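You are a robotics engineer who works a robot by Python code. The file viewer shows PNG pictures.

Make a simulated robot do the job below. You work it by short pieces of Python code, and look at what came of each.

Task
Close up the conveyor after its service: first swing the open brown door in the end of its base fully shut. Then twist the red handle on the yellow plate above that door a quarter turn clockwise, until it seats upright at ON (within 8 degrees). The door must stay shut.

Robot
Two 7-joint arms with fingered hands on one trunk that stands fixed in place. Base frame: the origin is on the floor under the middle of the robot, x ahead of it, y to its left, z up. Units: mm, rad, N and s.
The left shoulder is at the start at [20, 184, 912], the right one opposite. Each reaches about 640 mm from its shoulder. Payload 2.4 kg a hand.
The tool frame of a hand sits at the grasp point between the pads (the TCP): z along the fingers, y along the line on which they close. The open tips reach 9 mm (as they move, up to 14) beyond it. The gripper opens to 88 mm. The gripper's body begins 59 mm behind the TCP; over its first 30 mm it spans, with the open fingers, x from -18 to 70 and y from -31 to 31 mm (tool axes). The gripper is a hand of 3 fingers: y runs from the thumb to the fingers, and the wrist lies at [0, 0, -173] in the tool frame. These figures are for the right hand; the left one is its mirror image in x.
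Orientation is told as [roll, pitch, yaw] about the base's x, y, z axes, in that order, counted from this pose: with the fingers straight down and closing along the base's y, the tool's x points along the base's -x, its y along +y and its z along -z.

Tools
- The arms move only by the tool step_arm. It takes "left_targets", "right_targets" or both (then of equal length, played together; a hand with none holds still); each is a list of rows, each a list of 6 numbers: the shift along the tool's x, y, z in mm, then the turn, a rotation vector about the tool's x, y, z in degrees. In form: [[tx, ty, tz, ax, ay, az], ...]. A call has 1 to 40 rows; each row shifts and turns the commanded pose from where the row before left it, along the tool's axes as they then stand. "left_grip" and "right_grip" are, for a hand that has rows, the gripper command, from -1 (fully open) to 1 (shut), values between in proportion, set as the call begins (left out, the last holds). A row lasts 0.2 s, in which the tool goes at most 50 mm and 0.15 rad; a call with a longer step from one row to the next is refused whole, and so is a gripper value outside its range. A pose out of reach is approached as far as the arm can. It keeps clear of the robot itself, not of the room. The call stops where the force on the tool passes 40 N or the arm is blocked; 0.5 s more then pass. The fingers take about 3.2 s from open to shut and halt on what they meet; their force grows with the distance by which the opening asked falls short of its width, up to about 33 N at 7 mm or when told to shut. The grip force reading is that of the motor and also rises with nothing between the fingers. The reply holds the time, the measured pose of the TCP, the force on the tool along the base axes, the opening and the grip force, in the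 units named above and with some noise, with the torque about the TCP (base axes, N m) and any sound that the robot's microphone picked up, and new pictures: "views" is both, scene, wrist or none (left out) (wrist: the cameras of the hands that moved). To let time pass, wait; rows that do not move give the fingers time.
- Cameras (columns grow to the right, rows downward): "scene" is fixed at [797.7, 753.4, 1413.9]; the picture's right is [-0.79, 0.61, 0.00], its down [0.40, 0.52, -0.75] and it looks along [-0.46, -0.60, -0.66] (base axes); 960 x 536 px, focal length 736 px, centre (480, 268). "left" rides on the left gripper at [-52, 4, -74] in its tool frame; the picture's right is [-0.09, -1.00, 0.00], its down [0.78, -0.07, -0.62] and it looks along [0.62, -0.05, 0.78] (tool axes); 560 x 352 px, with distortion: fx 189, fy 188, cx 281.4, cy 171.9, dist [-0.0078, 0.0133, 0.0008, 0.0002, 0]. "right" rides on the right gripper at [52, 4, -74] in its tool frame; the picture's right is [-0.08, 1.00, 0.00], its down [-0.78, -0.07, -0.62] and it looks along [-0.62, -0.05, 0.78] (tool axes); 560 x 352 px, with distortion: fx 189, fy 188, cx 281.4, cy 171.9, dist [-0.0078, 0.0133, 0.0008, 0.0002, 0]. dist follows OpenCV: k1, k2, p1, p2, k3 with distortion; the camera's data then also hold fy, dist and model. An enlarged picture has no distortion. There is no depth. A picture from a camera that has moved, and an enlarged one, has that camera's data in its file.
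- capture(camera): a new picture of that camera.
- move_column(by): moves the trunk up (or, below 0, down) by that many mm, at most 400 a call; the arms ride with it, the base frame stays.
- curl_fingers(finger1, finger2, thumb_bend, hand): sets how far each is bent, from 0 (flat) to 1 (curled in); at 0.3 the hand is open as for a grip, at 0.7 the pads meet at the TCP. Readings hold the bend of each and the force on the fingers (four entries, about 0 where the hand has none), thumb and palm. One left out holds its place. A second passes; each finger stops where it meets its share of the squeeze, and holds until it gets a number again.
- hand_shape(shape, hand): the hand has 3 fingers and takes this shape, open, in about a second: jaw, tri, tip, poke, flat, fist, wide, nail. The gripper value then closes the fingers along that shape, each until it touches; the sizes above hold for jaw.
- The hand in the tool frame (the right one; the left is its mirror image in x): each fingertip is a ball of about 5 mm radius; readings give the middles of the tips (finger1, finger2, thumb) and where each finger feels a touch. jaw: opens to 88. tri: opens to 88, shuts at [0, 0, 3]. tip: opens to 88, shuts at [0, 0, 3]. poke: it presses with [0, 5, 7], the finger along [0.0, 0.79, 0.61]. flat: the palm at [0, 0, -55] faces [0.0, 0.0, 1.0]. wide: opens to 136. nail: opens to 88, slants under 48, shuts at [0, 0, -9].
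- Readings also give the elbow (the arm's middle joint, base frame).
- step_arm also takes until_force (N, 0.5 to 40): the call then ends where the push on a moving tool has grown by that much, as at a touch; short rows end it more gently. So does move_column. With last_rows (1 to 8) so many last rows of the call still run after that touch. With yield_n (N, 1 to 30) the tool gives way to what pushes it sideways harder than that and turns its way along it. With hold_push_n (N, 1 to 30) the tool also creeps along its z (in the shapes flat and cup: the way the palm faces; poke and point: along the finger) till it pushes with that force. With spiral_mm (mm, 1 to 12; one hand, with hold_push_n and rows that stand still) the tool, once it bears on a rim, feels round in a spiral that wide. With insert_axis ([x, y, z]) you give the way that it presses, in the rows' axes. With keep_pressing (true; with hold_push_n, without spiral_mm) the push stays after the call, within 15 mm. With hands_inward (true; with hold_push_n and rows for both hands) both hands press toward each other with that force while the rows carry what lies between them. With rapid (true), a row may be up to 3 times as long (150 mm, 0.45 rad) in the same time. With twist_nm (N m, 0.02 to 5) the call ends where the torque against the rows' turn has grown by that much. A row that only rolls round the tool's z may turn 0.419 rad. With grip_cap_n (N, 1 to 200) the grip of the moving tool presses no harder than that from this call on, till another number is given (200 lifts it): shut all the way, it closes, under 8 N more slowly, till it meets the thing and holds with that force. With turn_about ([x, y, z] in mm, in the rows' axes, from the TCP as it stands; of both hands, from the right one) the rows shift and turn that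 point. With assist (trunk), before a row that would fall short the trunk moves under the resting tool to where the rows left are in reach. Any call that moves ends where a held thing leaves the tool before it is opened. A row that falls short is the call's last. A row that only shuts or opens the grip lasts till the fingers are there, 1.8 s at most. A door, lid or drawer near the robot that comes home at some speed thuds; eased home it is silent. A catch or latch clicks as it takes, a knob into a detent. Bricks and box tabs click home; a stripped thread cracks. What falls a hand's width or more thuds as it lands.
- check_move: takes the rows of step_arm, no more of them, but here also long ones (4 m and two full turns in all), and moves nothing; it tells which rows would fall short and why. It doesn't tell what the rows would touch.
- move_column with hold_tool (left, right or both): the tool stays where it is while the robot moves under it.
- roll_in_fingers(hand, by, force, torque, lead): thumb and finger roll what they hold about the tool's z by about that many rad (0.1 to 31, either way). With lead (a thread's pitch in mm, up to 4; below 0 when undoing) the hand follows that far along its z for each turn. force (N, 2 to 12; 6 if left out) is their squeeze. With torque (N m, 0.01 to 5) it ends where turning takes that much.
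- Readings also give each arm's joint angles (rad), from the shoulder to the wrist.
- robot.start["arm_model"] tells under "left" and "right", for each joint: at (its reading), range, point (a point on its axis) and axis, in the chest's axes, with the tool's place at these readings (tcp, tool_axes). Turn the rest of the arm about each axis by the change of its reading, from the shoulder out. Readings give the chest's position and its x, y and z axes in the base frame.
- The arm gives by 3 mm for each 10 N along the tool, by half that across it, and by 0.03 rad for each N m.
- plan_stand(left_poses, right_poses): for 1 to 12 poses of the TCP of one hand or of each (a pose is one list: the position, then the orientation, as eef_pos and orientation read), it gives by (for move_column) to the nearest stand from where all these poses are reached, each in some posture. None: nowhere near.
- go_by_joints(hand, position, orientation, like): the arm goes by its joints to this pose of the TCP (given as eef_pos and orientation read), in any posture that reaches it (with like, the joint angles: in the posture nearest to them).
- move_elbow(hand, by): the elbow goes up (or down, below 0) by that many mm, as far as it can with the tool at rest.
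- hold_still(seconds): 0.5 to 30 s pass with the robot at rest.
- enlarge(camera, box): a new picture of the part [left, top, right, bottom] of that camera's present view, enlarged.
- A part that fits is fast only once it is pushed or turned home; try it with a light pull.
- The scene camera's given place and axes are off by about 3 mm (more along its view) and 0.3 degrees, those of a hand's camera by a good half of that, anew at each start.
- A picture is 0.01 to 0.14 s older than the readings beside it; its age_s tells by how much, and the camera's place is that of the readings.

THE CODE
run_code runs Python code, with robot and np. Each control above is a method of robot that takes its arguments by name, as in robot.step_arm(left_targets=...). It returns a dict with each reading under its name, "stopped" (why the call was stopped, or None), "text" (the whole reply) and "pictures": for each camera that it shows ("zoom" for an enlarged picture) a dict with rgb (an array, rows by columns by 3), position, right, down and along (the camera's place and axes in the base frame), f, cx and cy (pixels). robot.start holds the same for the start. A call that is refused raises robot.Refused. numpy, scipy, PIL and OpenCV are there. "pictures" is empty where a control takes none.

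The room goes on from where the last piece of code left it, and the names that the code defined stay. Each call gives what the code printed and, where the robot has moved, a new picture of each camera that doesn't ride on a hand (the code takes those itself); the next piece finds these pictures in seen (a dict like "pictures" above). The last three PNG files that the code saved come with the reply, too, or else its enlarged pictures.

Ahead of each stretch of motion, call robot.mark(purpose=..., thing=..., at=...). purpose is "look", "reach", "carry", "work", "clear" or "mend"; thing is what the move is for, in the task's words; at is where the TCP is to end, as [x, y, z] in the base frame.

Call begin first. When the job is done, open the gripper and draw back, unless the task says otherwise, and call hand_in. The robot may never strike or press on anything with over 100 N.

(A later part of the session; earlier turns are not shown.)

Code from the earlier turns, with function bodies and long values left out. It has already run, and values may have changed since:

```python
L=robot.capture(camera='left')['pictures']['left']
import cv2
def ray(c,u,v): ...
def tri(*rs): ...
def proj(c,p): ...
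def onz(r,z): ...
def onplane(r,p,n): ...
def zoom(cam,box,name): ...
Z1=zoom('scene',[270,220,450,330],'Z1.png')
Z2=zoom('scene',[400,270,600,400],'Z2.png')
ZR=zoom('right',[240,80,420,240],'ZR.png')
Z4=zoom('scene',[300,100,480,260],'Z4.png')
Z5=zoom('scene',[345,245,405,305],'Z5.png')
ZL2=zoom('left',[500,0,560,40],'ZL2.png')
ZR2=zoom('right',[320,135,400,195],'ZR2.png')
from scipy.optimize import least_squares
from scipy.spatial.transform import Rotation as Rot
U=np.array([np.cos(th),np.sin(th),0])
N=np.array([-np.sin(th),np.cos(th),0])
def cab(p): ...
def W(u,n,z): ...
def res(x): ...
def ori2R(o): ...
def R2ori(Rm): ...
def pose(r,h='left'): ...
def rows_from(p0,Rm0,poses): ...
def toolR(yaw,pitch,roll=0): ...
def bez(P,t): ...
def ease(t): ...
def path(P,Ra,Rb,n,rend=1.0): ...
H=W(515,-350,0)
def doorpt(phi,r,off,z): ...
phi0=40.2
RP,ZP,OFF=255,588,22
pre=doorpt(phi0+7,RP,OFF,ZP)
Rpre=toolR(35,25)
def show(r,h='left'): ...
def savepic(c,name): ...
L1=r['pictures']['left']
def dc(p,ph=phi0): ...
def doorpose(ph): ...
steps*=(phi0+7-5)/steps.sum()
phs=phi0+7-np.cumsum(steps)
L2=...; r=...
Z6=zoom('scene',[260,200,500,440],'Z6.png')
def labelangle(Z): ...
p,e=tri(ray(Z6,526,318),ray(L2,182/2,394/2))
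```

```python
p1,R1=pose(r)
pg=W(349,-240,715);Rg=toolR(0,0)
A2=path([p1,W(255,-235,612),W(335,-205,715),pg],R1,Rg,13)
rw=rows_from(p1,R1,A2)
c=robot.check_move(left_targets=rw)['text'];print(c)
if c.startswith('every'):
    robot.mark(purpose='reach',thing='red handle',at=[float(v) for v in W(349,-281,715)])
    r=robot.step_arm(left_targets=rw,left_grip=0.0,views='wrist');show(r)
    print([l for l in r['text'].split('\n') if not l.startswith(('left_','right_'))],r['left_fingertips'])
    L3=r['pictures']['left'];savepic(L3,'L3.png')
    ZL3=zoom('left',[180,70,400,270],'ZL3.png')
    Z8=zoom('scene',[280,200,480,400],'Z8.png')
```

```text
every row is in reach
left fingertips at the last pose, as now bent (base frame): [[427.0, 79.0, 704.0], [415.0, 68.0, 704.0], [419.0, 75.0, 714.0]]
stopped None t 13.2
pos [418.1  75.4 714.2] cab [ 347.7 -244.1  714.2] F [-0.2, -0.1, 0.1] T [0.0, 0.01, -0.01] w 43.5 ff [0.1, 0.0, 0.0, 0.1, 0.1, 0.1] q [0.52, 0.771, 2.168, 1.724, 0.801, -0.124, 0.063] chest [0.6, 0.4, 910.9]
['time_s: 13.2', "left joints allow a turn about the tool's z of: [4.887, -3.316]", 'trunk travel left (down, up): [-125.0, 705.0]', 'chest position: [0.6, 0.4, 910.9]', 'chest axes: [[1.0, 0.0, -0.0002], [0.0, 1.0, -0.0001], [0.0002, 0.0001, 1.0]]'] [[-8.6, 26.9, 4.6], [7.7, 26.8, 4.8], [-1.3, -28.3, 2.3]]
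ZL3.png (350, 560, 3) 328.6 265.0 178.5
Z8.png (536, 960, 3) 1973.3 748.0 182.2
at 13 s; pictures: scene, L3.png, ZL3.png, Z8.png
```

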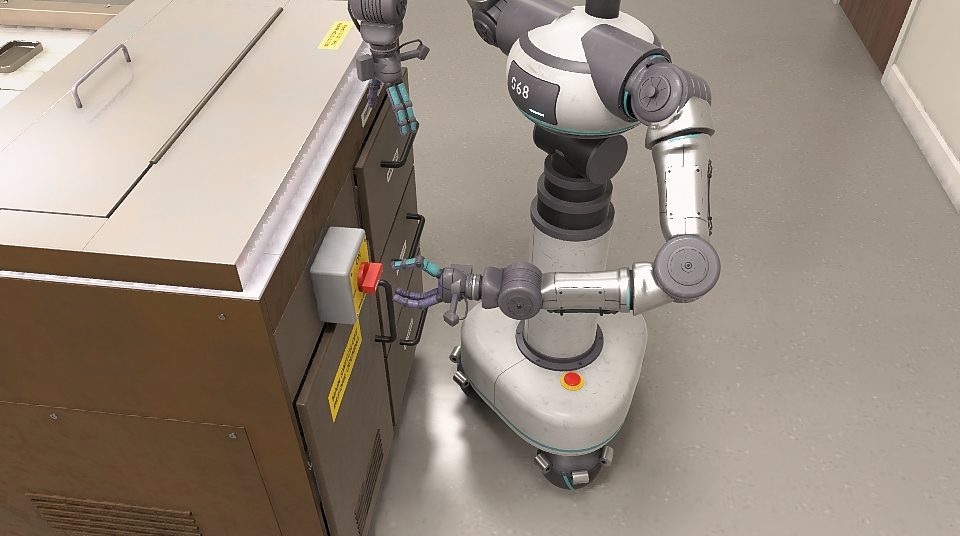

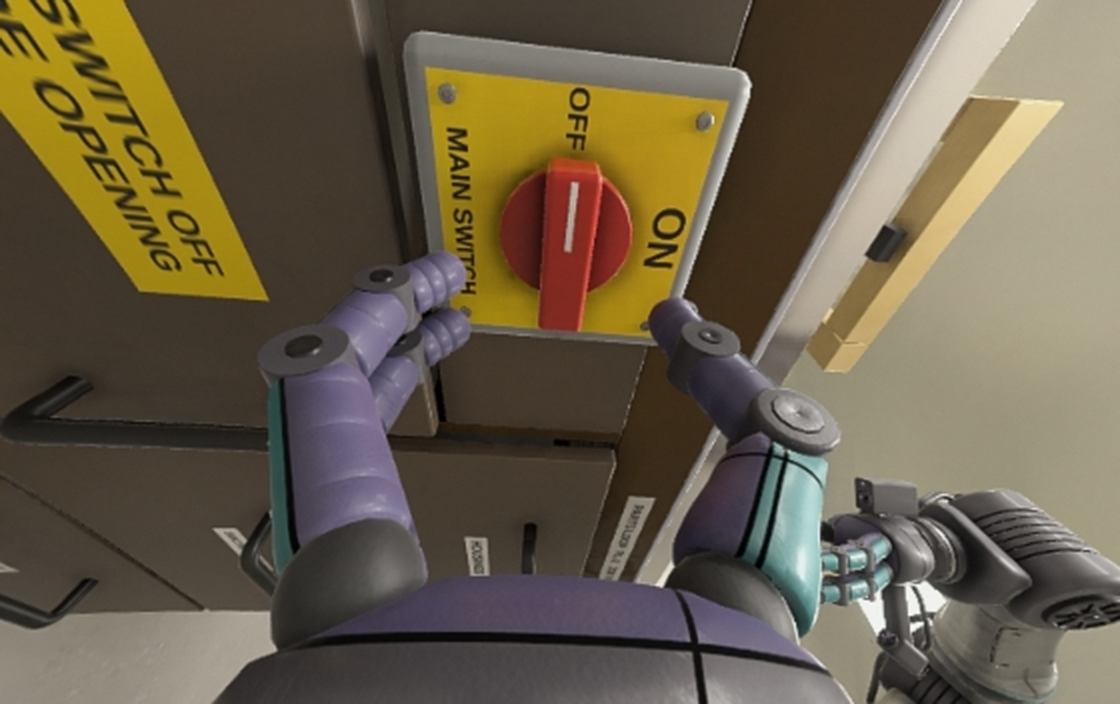

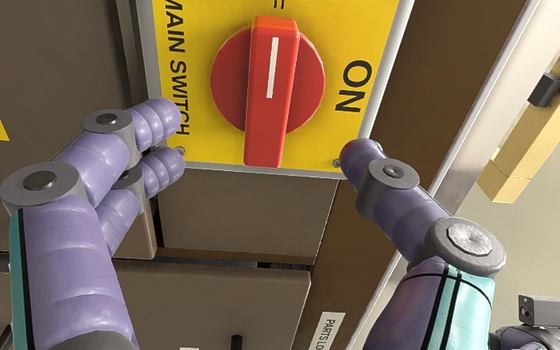

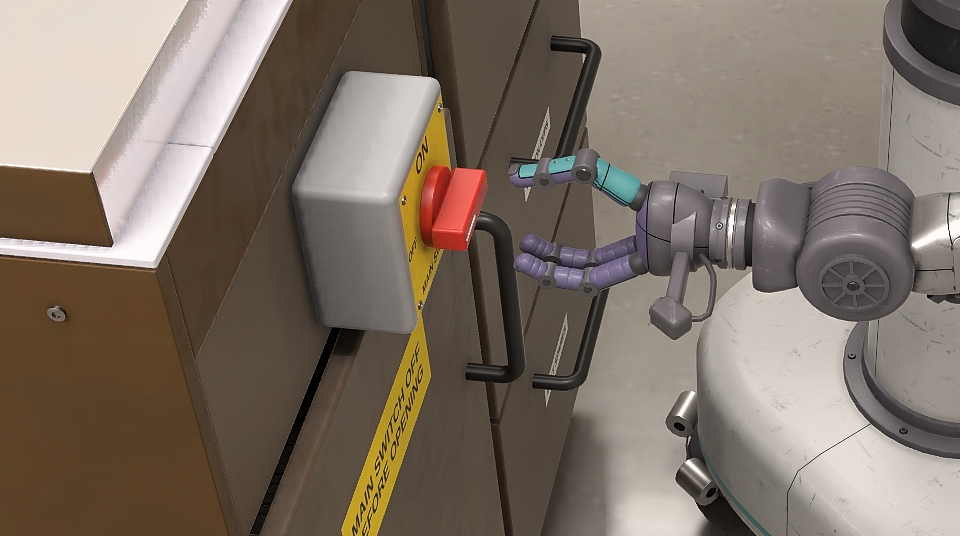

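```python
def res2(x):
    u,n,z,a,b,l,t,n0,n1,uh,zh=x[:11];dS=x[11:14]
    obs=[(Z1,W(u-a,n+1,z+b)+dS,(505,98)),(Z1,W(u+a,n+1,z+b)+dS,(439,266)),(Z1,W(u+a,n+1,z-b)+dS,(468,457)),
     (ZR2,W(u-a,n+1,z+b),(327,256)),(ZR2,W(u-a,n+1,z-b),(234,86)),(ZL2,W(u-a,n+1,z-b),(414,3)),(L1,W(u-a,n+1,z-b),(482,44.5)),
     (L3,W(u+a,n+1,z-b),(447/2,92/2)),(L3,W(u+a,n+1,z+b),(705/2,121/2)),(L3,W(u-a,n+1,z+b),(645/2,326/2)),(L3,W(u-a,n+1,z-b),(465/2,312/2)),
     (Z5,W(uh-l,n+n0,zh+t)+dS,(436,155)),(Z5,W(uh-l,n+n1,zh+t)+dS,(545,164)),(Z5,W(uh+l,n+n1,zh+t)+dS,(474,372)),(Z5,W(uh+l,n+n0,zh+t)+dS,(362,362)),(Z5,W(uh+l,n+n1,zh-t)+dS,(480,436)),(Z5,W(uh+l,n+n0,zh-t)+dS,(371,427)),
     (ZL3,W(uh-l,n+n1,zh-t),(243,165)),(ZL3,W(uh-l,n+n1,zh+t),(281,168)),(ZL3,W(uh+l,n+n1,zh-t),(250,27)),(ZL3,W(uh+l,n+n1,zh+t),(298,31)),(ZL3,W(uh+l,n+n0,zh-t),(254,15)),(ZL3,W(uh+l,n+n0,zh+t),(294,18)),
     (ZL2,W(uh-l,n+n1,zh-t),(424,58))]
    r=[]
    for c,p,uv in obs:
        r+=list((proj(c,p)-uv)/c['f']*np.linalg.norm(p-c['position'])*(2 if c is L3 or c is ZL3 else 1))
    return r+list(dS/5)
f=least_squares(res2,[349,-298,716,36,36,30,8,8,30,349,716,0,0,0]);print(f.x,f.fun)
p2,R2=pose(r)
print(np.degrees(Rot.from_matrix(Rg.T@R2).as_rotvec()))
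for t in r['left_fingertips']: print(proj(Z8,p2+R2@np.array(t)),proj(Z8,p2+R2@np.array(t)+f.x[11:14]))
rr=robot.capture(camera='left');print(rr.get('left_eef_pos'),cab(rr['pictures']['left']['position']),cab(L3['position']),cab(ZL3['position']))
ZL4=zoom('left',[200,20,380,180],'ZL4.png')
```

```text
[ 349.9 -297.5  714.7   37.2   36.9   25.2    7.     7.5   24.3  349.4
  714.5    1.9   -2.1    2.1] [ 0.7  0.1  0.9  0.4  1.   0.2 -0.2  0.7 -1.  -0.  -0.5 -1.9 -1.   1.7
  0.5  0.6 -0.8 -0.9  1.1 -0.6  0.8  0.2  0.3 -0.6 -0.8 -0.7 -1.1  0.
 -0.2  0.1 -0.7  0.3 -0.1  0.2  0.5 -0.1 -1.5 -0.4  1.3  0.2  0.4  0.5
 -0.4 -0.5  0.4  0.3 -1.3 -0.1  0.4 -0.4  0.4]
[ 0.1  0.  -0.3]
[527.1 263.4] [521.7 259.8]
[533.  242.4] [527.6 238.8]
[526.6 177.1] [521.  173.3]
None [ 400.1 -169.2  708.9] [ 400.1 -169.2  708.9] [ 400.1 -169.2  708.9]
ZL4.png (350, 560, 3) 410.9 261.3 332.2
at 13 s; pictures: ZL4.png
```

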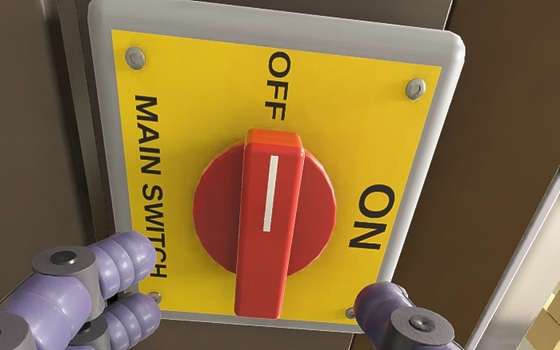

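```python
pc=W(348.2,-243.6,713.9);pgr=W(349.6,-278.8,714.6)
A3=path([pc,pgr],R2,Rg,6)
r=robot.step_arm(left_targets=rows_from(pc,R2,A3),left_grip=0.4);show(r)
if r['stopped'] is None and np.linalg.norm(r['left_ft_force'])<5:
    r=robot.step_arm(left_targets=[[0]*6],left_grip=1.0,views='wrist');show(r)
    print(r['text'])
    L4=r['pictures']['left'];savepic(L4,'L4.png')
Z9=zoom('scene',[320,230,440,330],'Z9.png')
```

```text
stopped None t 14.9
pos [444.6  51.6 712.8] cab [ 349.4 -279.7  712.8] F [-1.0, 0.2, -0.4] T [0.02, 0.01, -0.04] w 25.3 ff [0.4, 0.7, 0.1, 0.1, 0.1, 0.1] q [0.635, 0.646, 2.101, 1.578, 0.787, -0.113, 0.075] chest [0.5, 0.4, 910.9]
stopped None t 16.4
pos [445.1  51.2 713.2] cab [ 349.5 -280.4  713.2] F [0.9, -1.2, 0.6] T [0.05, 0.02, -0.01] w 10.5 ff [15.6, 15.4, 0.0, 0.0, 31.4, 0.0] q [0.637, 0.646, 2.101, 1.576, 0.787, -0.112, 0.075] chest [0.7, 0.3, 910.9]
time_s: 16.4
left_eef_pos: [445.1, 51.2, 713.2]
left_orientation: [-1.569, -0.003, 0.79]
left_ft_force: [0.9, -1.2, 0.6]
left_mean force: [-0.47, 0.45, 0.5]
left_ft_torque: [0.05, 0.02, -0.01]
left_grip_width: 10.5
left_finger_force: 32.7
left_shape: jaw
left_bend: [0.69, 0.69, 0.63]
left_finger forces: [15.6, 15.4, 0.0, 0.0, 31.4, 0.0]
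left_fingertips: [[-8.6, 7.7, 2.7], [8.6, 7.0, 2.9], [-0.5, -11.8, 2.4]]
left_touch: [[-7.7, 5.5, 2.8], [7.8, 5.2, 2.7], [-0.2, -8.7, 2.2]]
left_joint angles: [0.637, 0.646, 2.101, 1.576, 0.787, -0.112, 0.075]
left_elbow: [150.5, 306.5, 754.7]
right_eef_pos: [314.3, -88.9, 864.7]
right_orientation: [0.0, -0.001, 0.0]
right_ft_force: [-0.1, -0.9, -0.3]
right_mean force: [0.02, 0.0, -0.05]
right_ft_torque: [0.02, 0.03, -0.03]
right_grip_width: 88.1
right_finger_force: 0.1
right_shape: jaw
right_bend: [0.3, 0.3, 0.3]
right_finger forces: [0.0, 0.1, 0.0, 0.0, 0.0, 0.1]
right_fingertips: [[8.0, 49.0, 3.6], [-8.8, 49.3, 4.3], [-0.1, -49.7, 2.7]]
right_joint angles: [2.7, 0.157, 0.557, 1.766, -0.4, -1.098, -0.916]
right_elbow: [143.0, -206.1, 1112.8]
left joints allow a turn about the tool's z of: [4.887, -3.316]
trunk travel left (down, up): [-125.0, 705.0]
chest position: [0.7, 0.3, 910.9]
chest axes: [[1.0, -0.0001, -0.0003], [0.0001, 1.0, 0.0], [0.0003, 0.0, 1.0]]
Z9.png (536, 960, 3) 3946.7 1016.0 203.7
at 16 s; pictures: scene, L4.png, Z9.png
```

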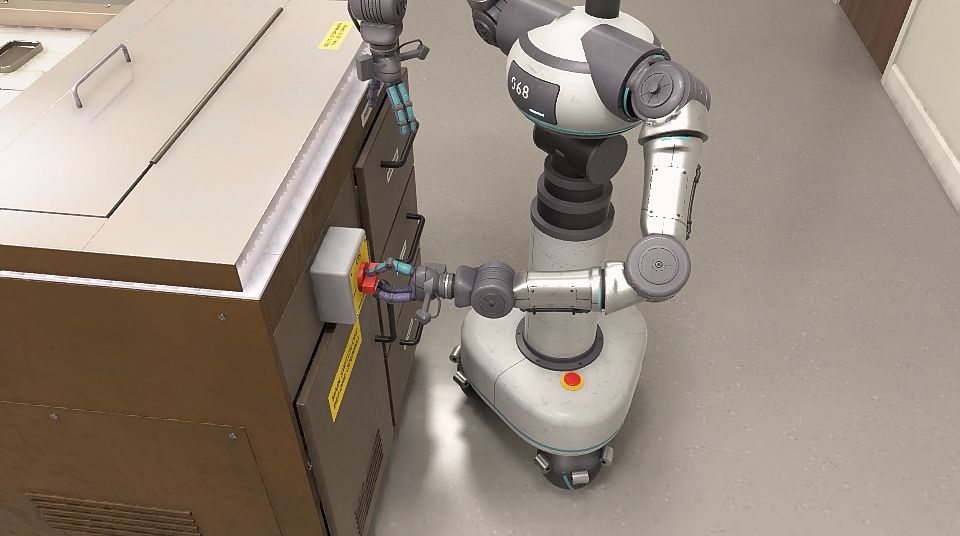

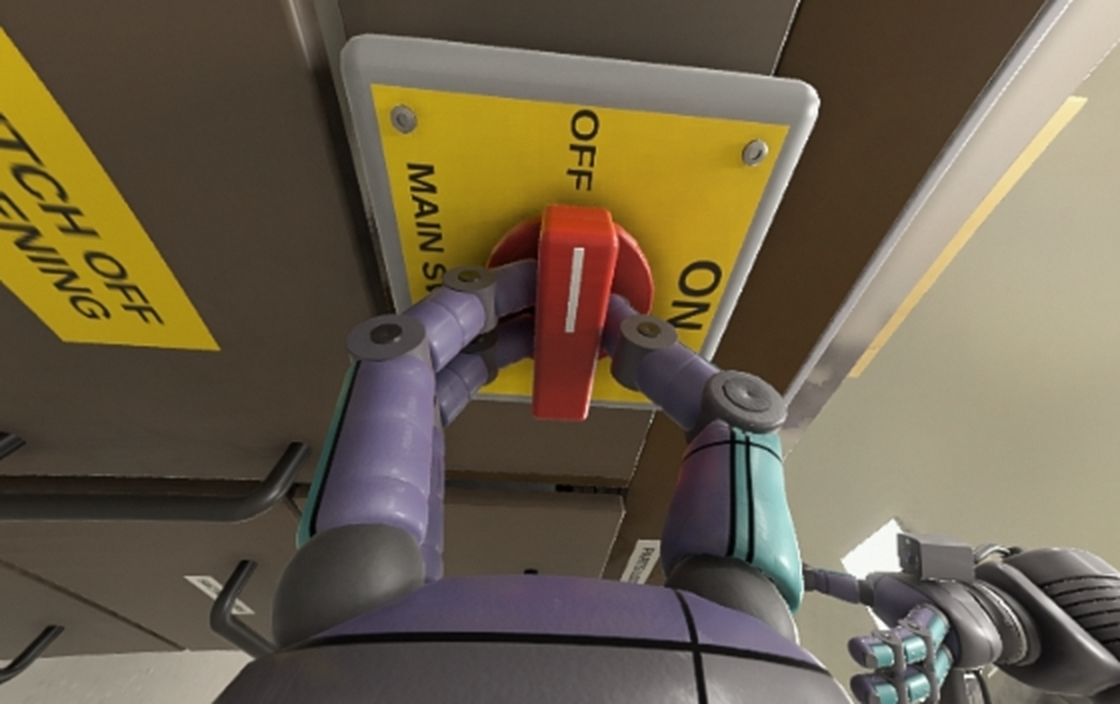

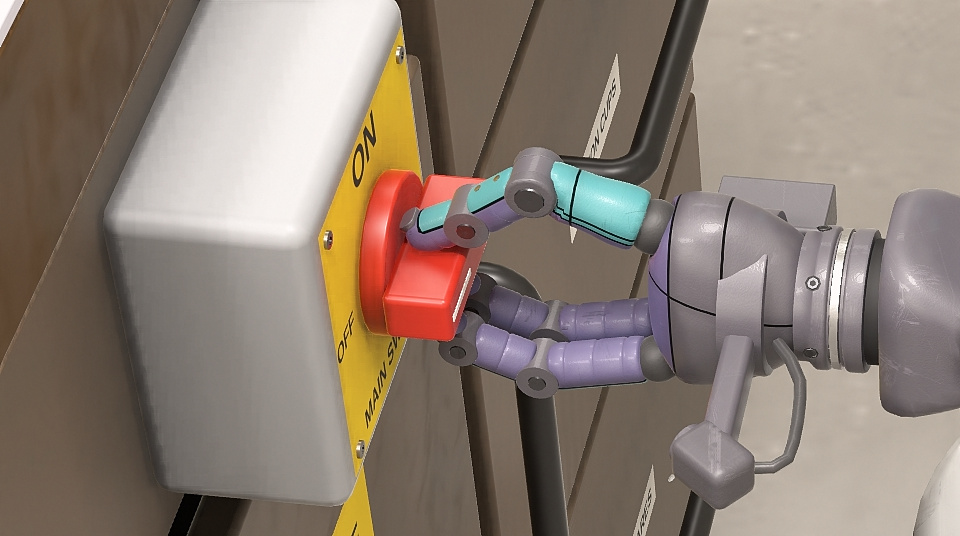

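```python
st=np.array([2,4,5,6,6,6,6,6,6,6,6,6,6,6,5,4,3,1.]);print(st.sum())
robot.mark(purpose='work',thing='red handle',at=[float(v) for v in W(351,-280,714.8)])
r=robot.step_arm(left_targets=[[0,0,0,0,0,float(a)] for a in st],turn_about=[0,-1.7,0],twist_nm=0.8,views='wrist');show(r)
print(r['text'])
print(np.degrees(Rot.from_matrix(Rg.T@pose(r)[1]).as_rotvec()))
L5=r['pictures']['left'];savepic(L5,'L5.png')
Z10=zoom('scene',[320,230,440,330],'Z10.png')
```

```text
90.0
stopped None t 20.3
pos [446.   53.7 715.6] cab [ 351.9 -279.2  715.6] F [4.4, -2.8, 3.4] T [-0.03, -0.01, 0.05] w 10.3 ff [16.1, 16.7, 0.0, 0.0, 31.8, 0.1] q [0.572, 0.613, 2.215, 1.583, 0.014, -0.079, -0.778] chest [0.7, 0.1, 911.0]
time_s: 20.3
left_eef_pos: [446.0, 53.7, 715.6]
left_orientation: [1.73, -1.569, -2.509]
left_ft_force: [4.4, -2.8, 3.4]
left_ft_torque: [-0.03, -0.01, 0.05]
left_grip_width: 10.3
left_finger_force: 33.4
left_shape: jaw
left_bend: [0.69, 0.69, 0.63]
left_finger forces: [16.1, 16.7, 0.0, 0.0, 31.8, 0.1]
left_fingertips: [[-8.6, 7.7, 2.7], [8.6, 7.0, 2.9], [-0.5, -11.8, 2.4]]
left_touch: [[-8.1, 4.5, 3.4], [8.0, 4.9, 3.1], [-0.1, -8.2, 2.1]]
left_joint angles: [0.572, 0.613, 2.215, 1.583, 0.014, -0.079, -0.778]
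left_elbow: [147.0, 306.0, 745.8]
right_eef_pos: [314.4, -88.9, 864.6]
right_orientation: [0.0, -0.001, 0.0]
right_ft_force: [0.2, -0.4, -0.1]
right_ft_torque: [0.02, 0.02, -0.03]
right_grip_width: 88.1
right_finger_force: 0.1
right_shape: jaw
right_bend: [0.3, 0.3, 0.3]
right_finger forces: [0.0, 0.1, 0.1, 0.0, 0.0, 0.0]
right_fingertips: [[8.0, 49.0, 3.6], [-8.8, 49.3, 4.3], [-0.1, -49.7, 2.7]]
right_joint angles: [2.7, 0.157, 0.559, 1.765, -0.4, -1.098, -0.916]
right_elbow: [143.0, -206.1, 1112.8]
left joints allow a turn about the tool's z of: [3.316, -4.887]
trunk travel left (down, up): [-125.0, 705.0]
chest position: [0.7, 0.1, 911.0]
chest axes: [[1.0, 0.0001, -0.0003], [-0.0001, 1.0, 0.0002], [0.0003, -0.0002, 1.0]]
heard: click
[-0.  -0.1 90.1]
Z10.png (536, 960, 3) 3946.7 1016.0 203.7
at 20 s; pictures: scene, L5.png, Z10.png
```

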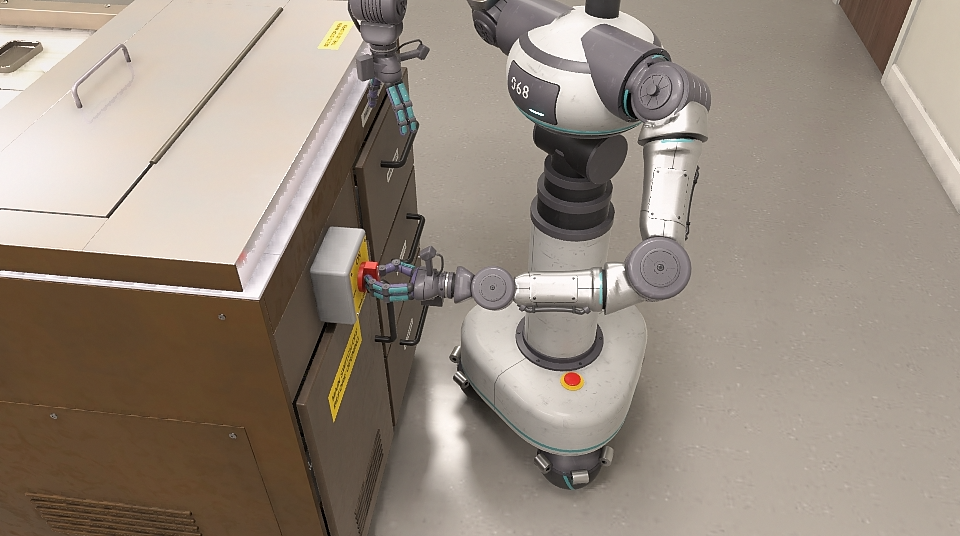

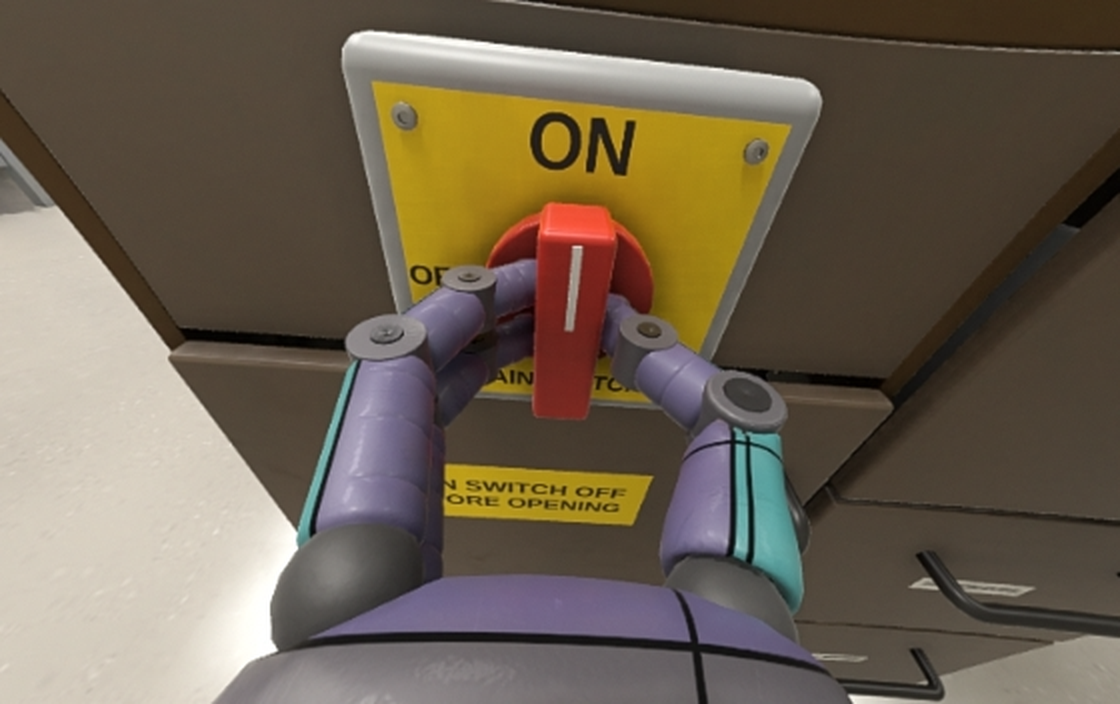

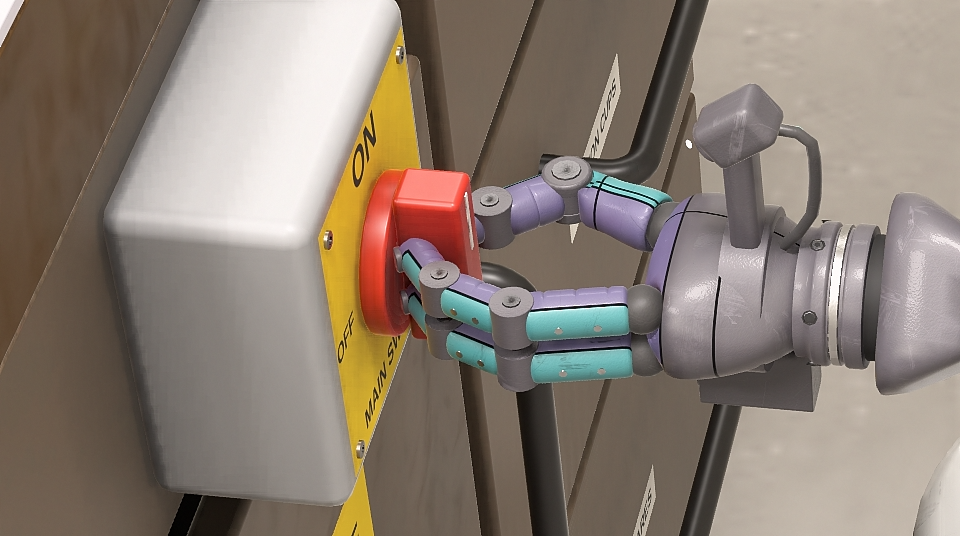

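```python
back=[0,0,-0.5,-1,-3,-7,-12,-16,-18,-18,-16,-12,-8,-4,-1.5]
rw=[[0,0,float(b),0,0,0] for b in back]
c=robot.check_move(left_targets=rw)['text'];print(c)
if c.startswith('every'):
    robot.mark(purpose='clear',thing='red handle',at=[float(v) for v in W(351.5,-280-sum(back),715)])
    r=robot.step_arm(left_targets=rw,left_grip=-1.0,views='wrist');show(r)
    print([l for l in r['text'].split('\n') if not l.startswith(('left_','right_'))])
    L6=r['pictures']['left'];savepic(L6,'L6.png')
    Z11=zoom('scene',[345,245,405,305],'Z11.png')
    Z12=zoom('scene',[285,300,405,430],'Z12.png')
```

```text
every row is in reach
left fingertips at the last pose, as now bent (base frame): [[370.0, 138.0, 723.0], [370.0, 138.0, 707.0], [356.0, 125.0, 715.0]]
stopped None t 26.4
pos [362.4 136.6 714.7] cab [ 352.  -161.5  714.7] F [-0.3, 1.2, 0.0] T [-0.01, 0.0, -0.01] w 87.9 ff [0.0, 0.0, 0.0, 0.0, 0.0, 0.0] q [0.093, 0.96, 2.552, 1.941, 0.059, -0.199, -0.813] chest [0.6, 0.4, 910.9]
['time_s: 26.4', "left joints allow a turn about the tool's z of: [2.269, -4.712]", 'trunk travel left (down, up): [-125.0, 705.0]', 'chest position: [0.6, 0.4, 910.9]', 'chest axes: [[1.0, 0.0, -0.0002], [0.0, 1.0, -0.0001], [0.0002, 0.0001, 1.0]]']
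Z11.png (536, 960, 3) 6577.8 1418.0 205.5
Z12.png (536, 960, 3) 3035.9 1036.6 -131.9
at 26 s; pictures: scene, L6.png, Z11.png, Z12.png
```

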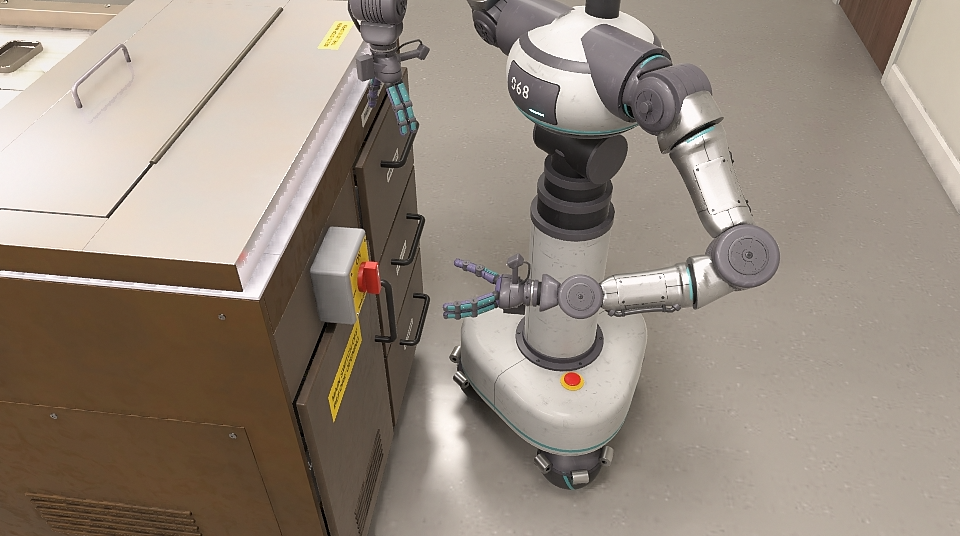

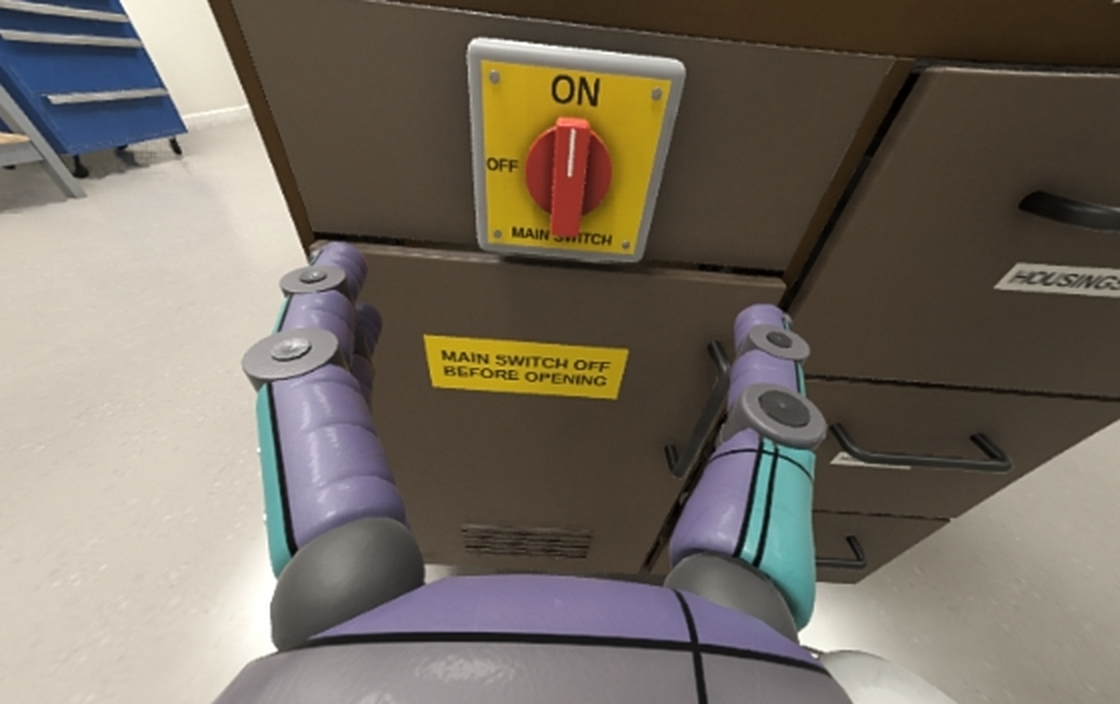

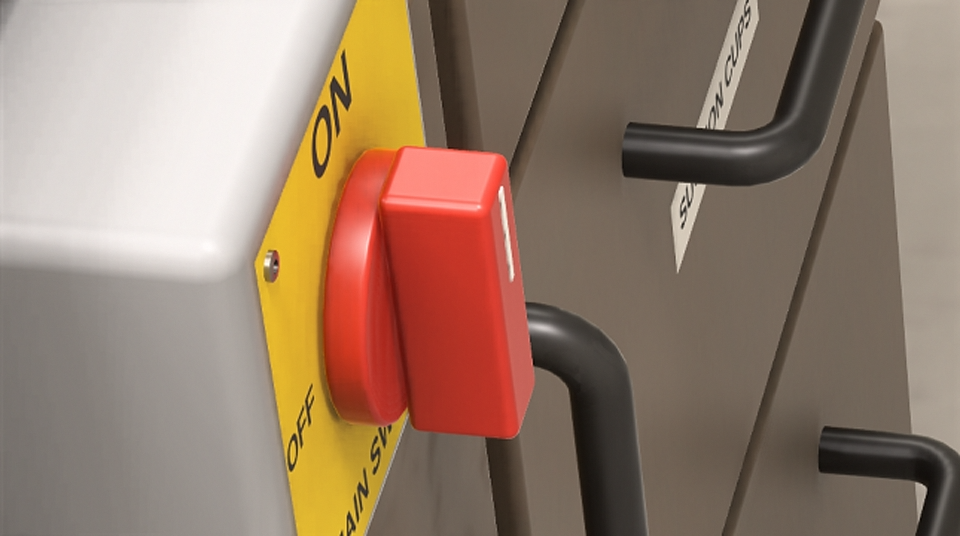

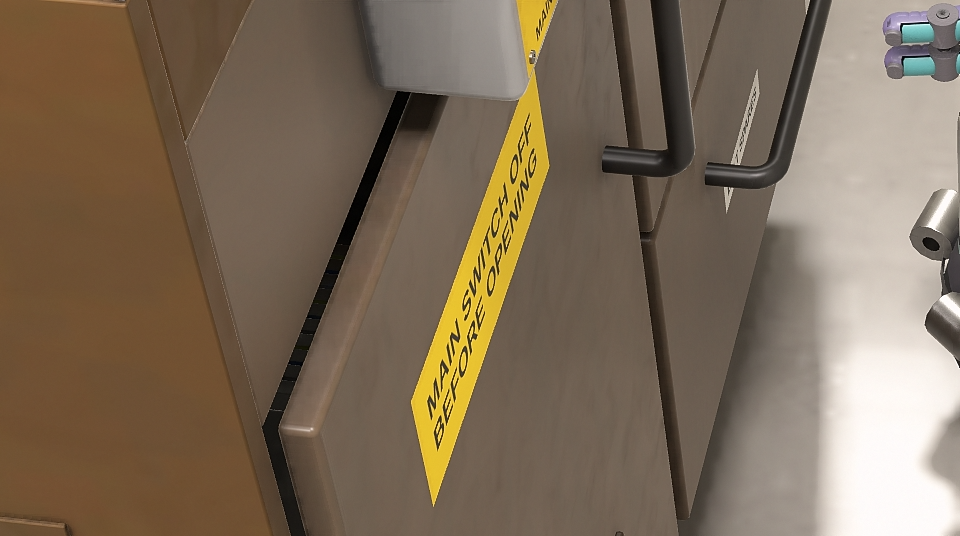

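```python
ZF=zoom('left',[235,45,335,130],'ZF.png')
im=ZF['rgb'].astype(int)
red=((im[...,0]>100)&(im[...,0]>1.8*im[...,1])).astype(np.uint8)
hull=np.zeros_like(red);cs,_=cv2.findContours(red,cv2.RETR_EXTERNAL,cv2.CHAIN_APPROX_SIMPLE);cv2.drawContours(hull,[max(cs,key=cv2.contourArea)],-1,1,-1)
wm=((im[...,1]>150)&(im[...,2]>140)&(hull>0)).astype(np.uint8)
n,lab,stt,_=cv2.connectedComponentsWithStats(wm);k=1+np.argmax(stt[1:,4]);vs,us=np.nonzero(lab==k)
P=np.array([cab(onplane(ray(ZF,u,v),W(0,-273.2,0),N)) for u,v in zip(us,vs)])[:,[0,2]]
d=np.linalg.svd(P-P.mean(0),full_matrices=False)[2][0];print('mark centre',P.mean(0),'deg from upright',np.degrees(np.arctan(d[0]/d[1])))
```

```text
ZF.png (350, 560, 3) 771.8 265.2 522.2
mark centre [350.1 730.7] deg from upright 0.4545876127728928
at 26 s; pictures: ZF.png
```

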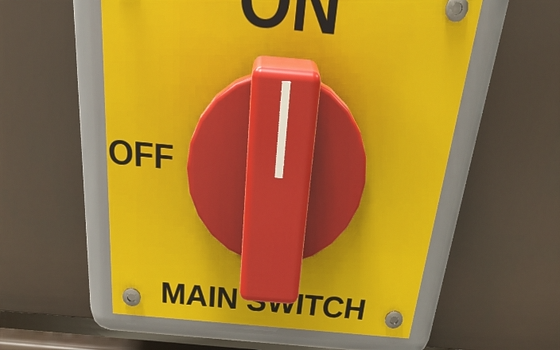

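Request:
hand_in()

```text
Handed in.
```

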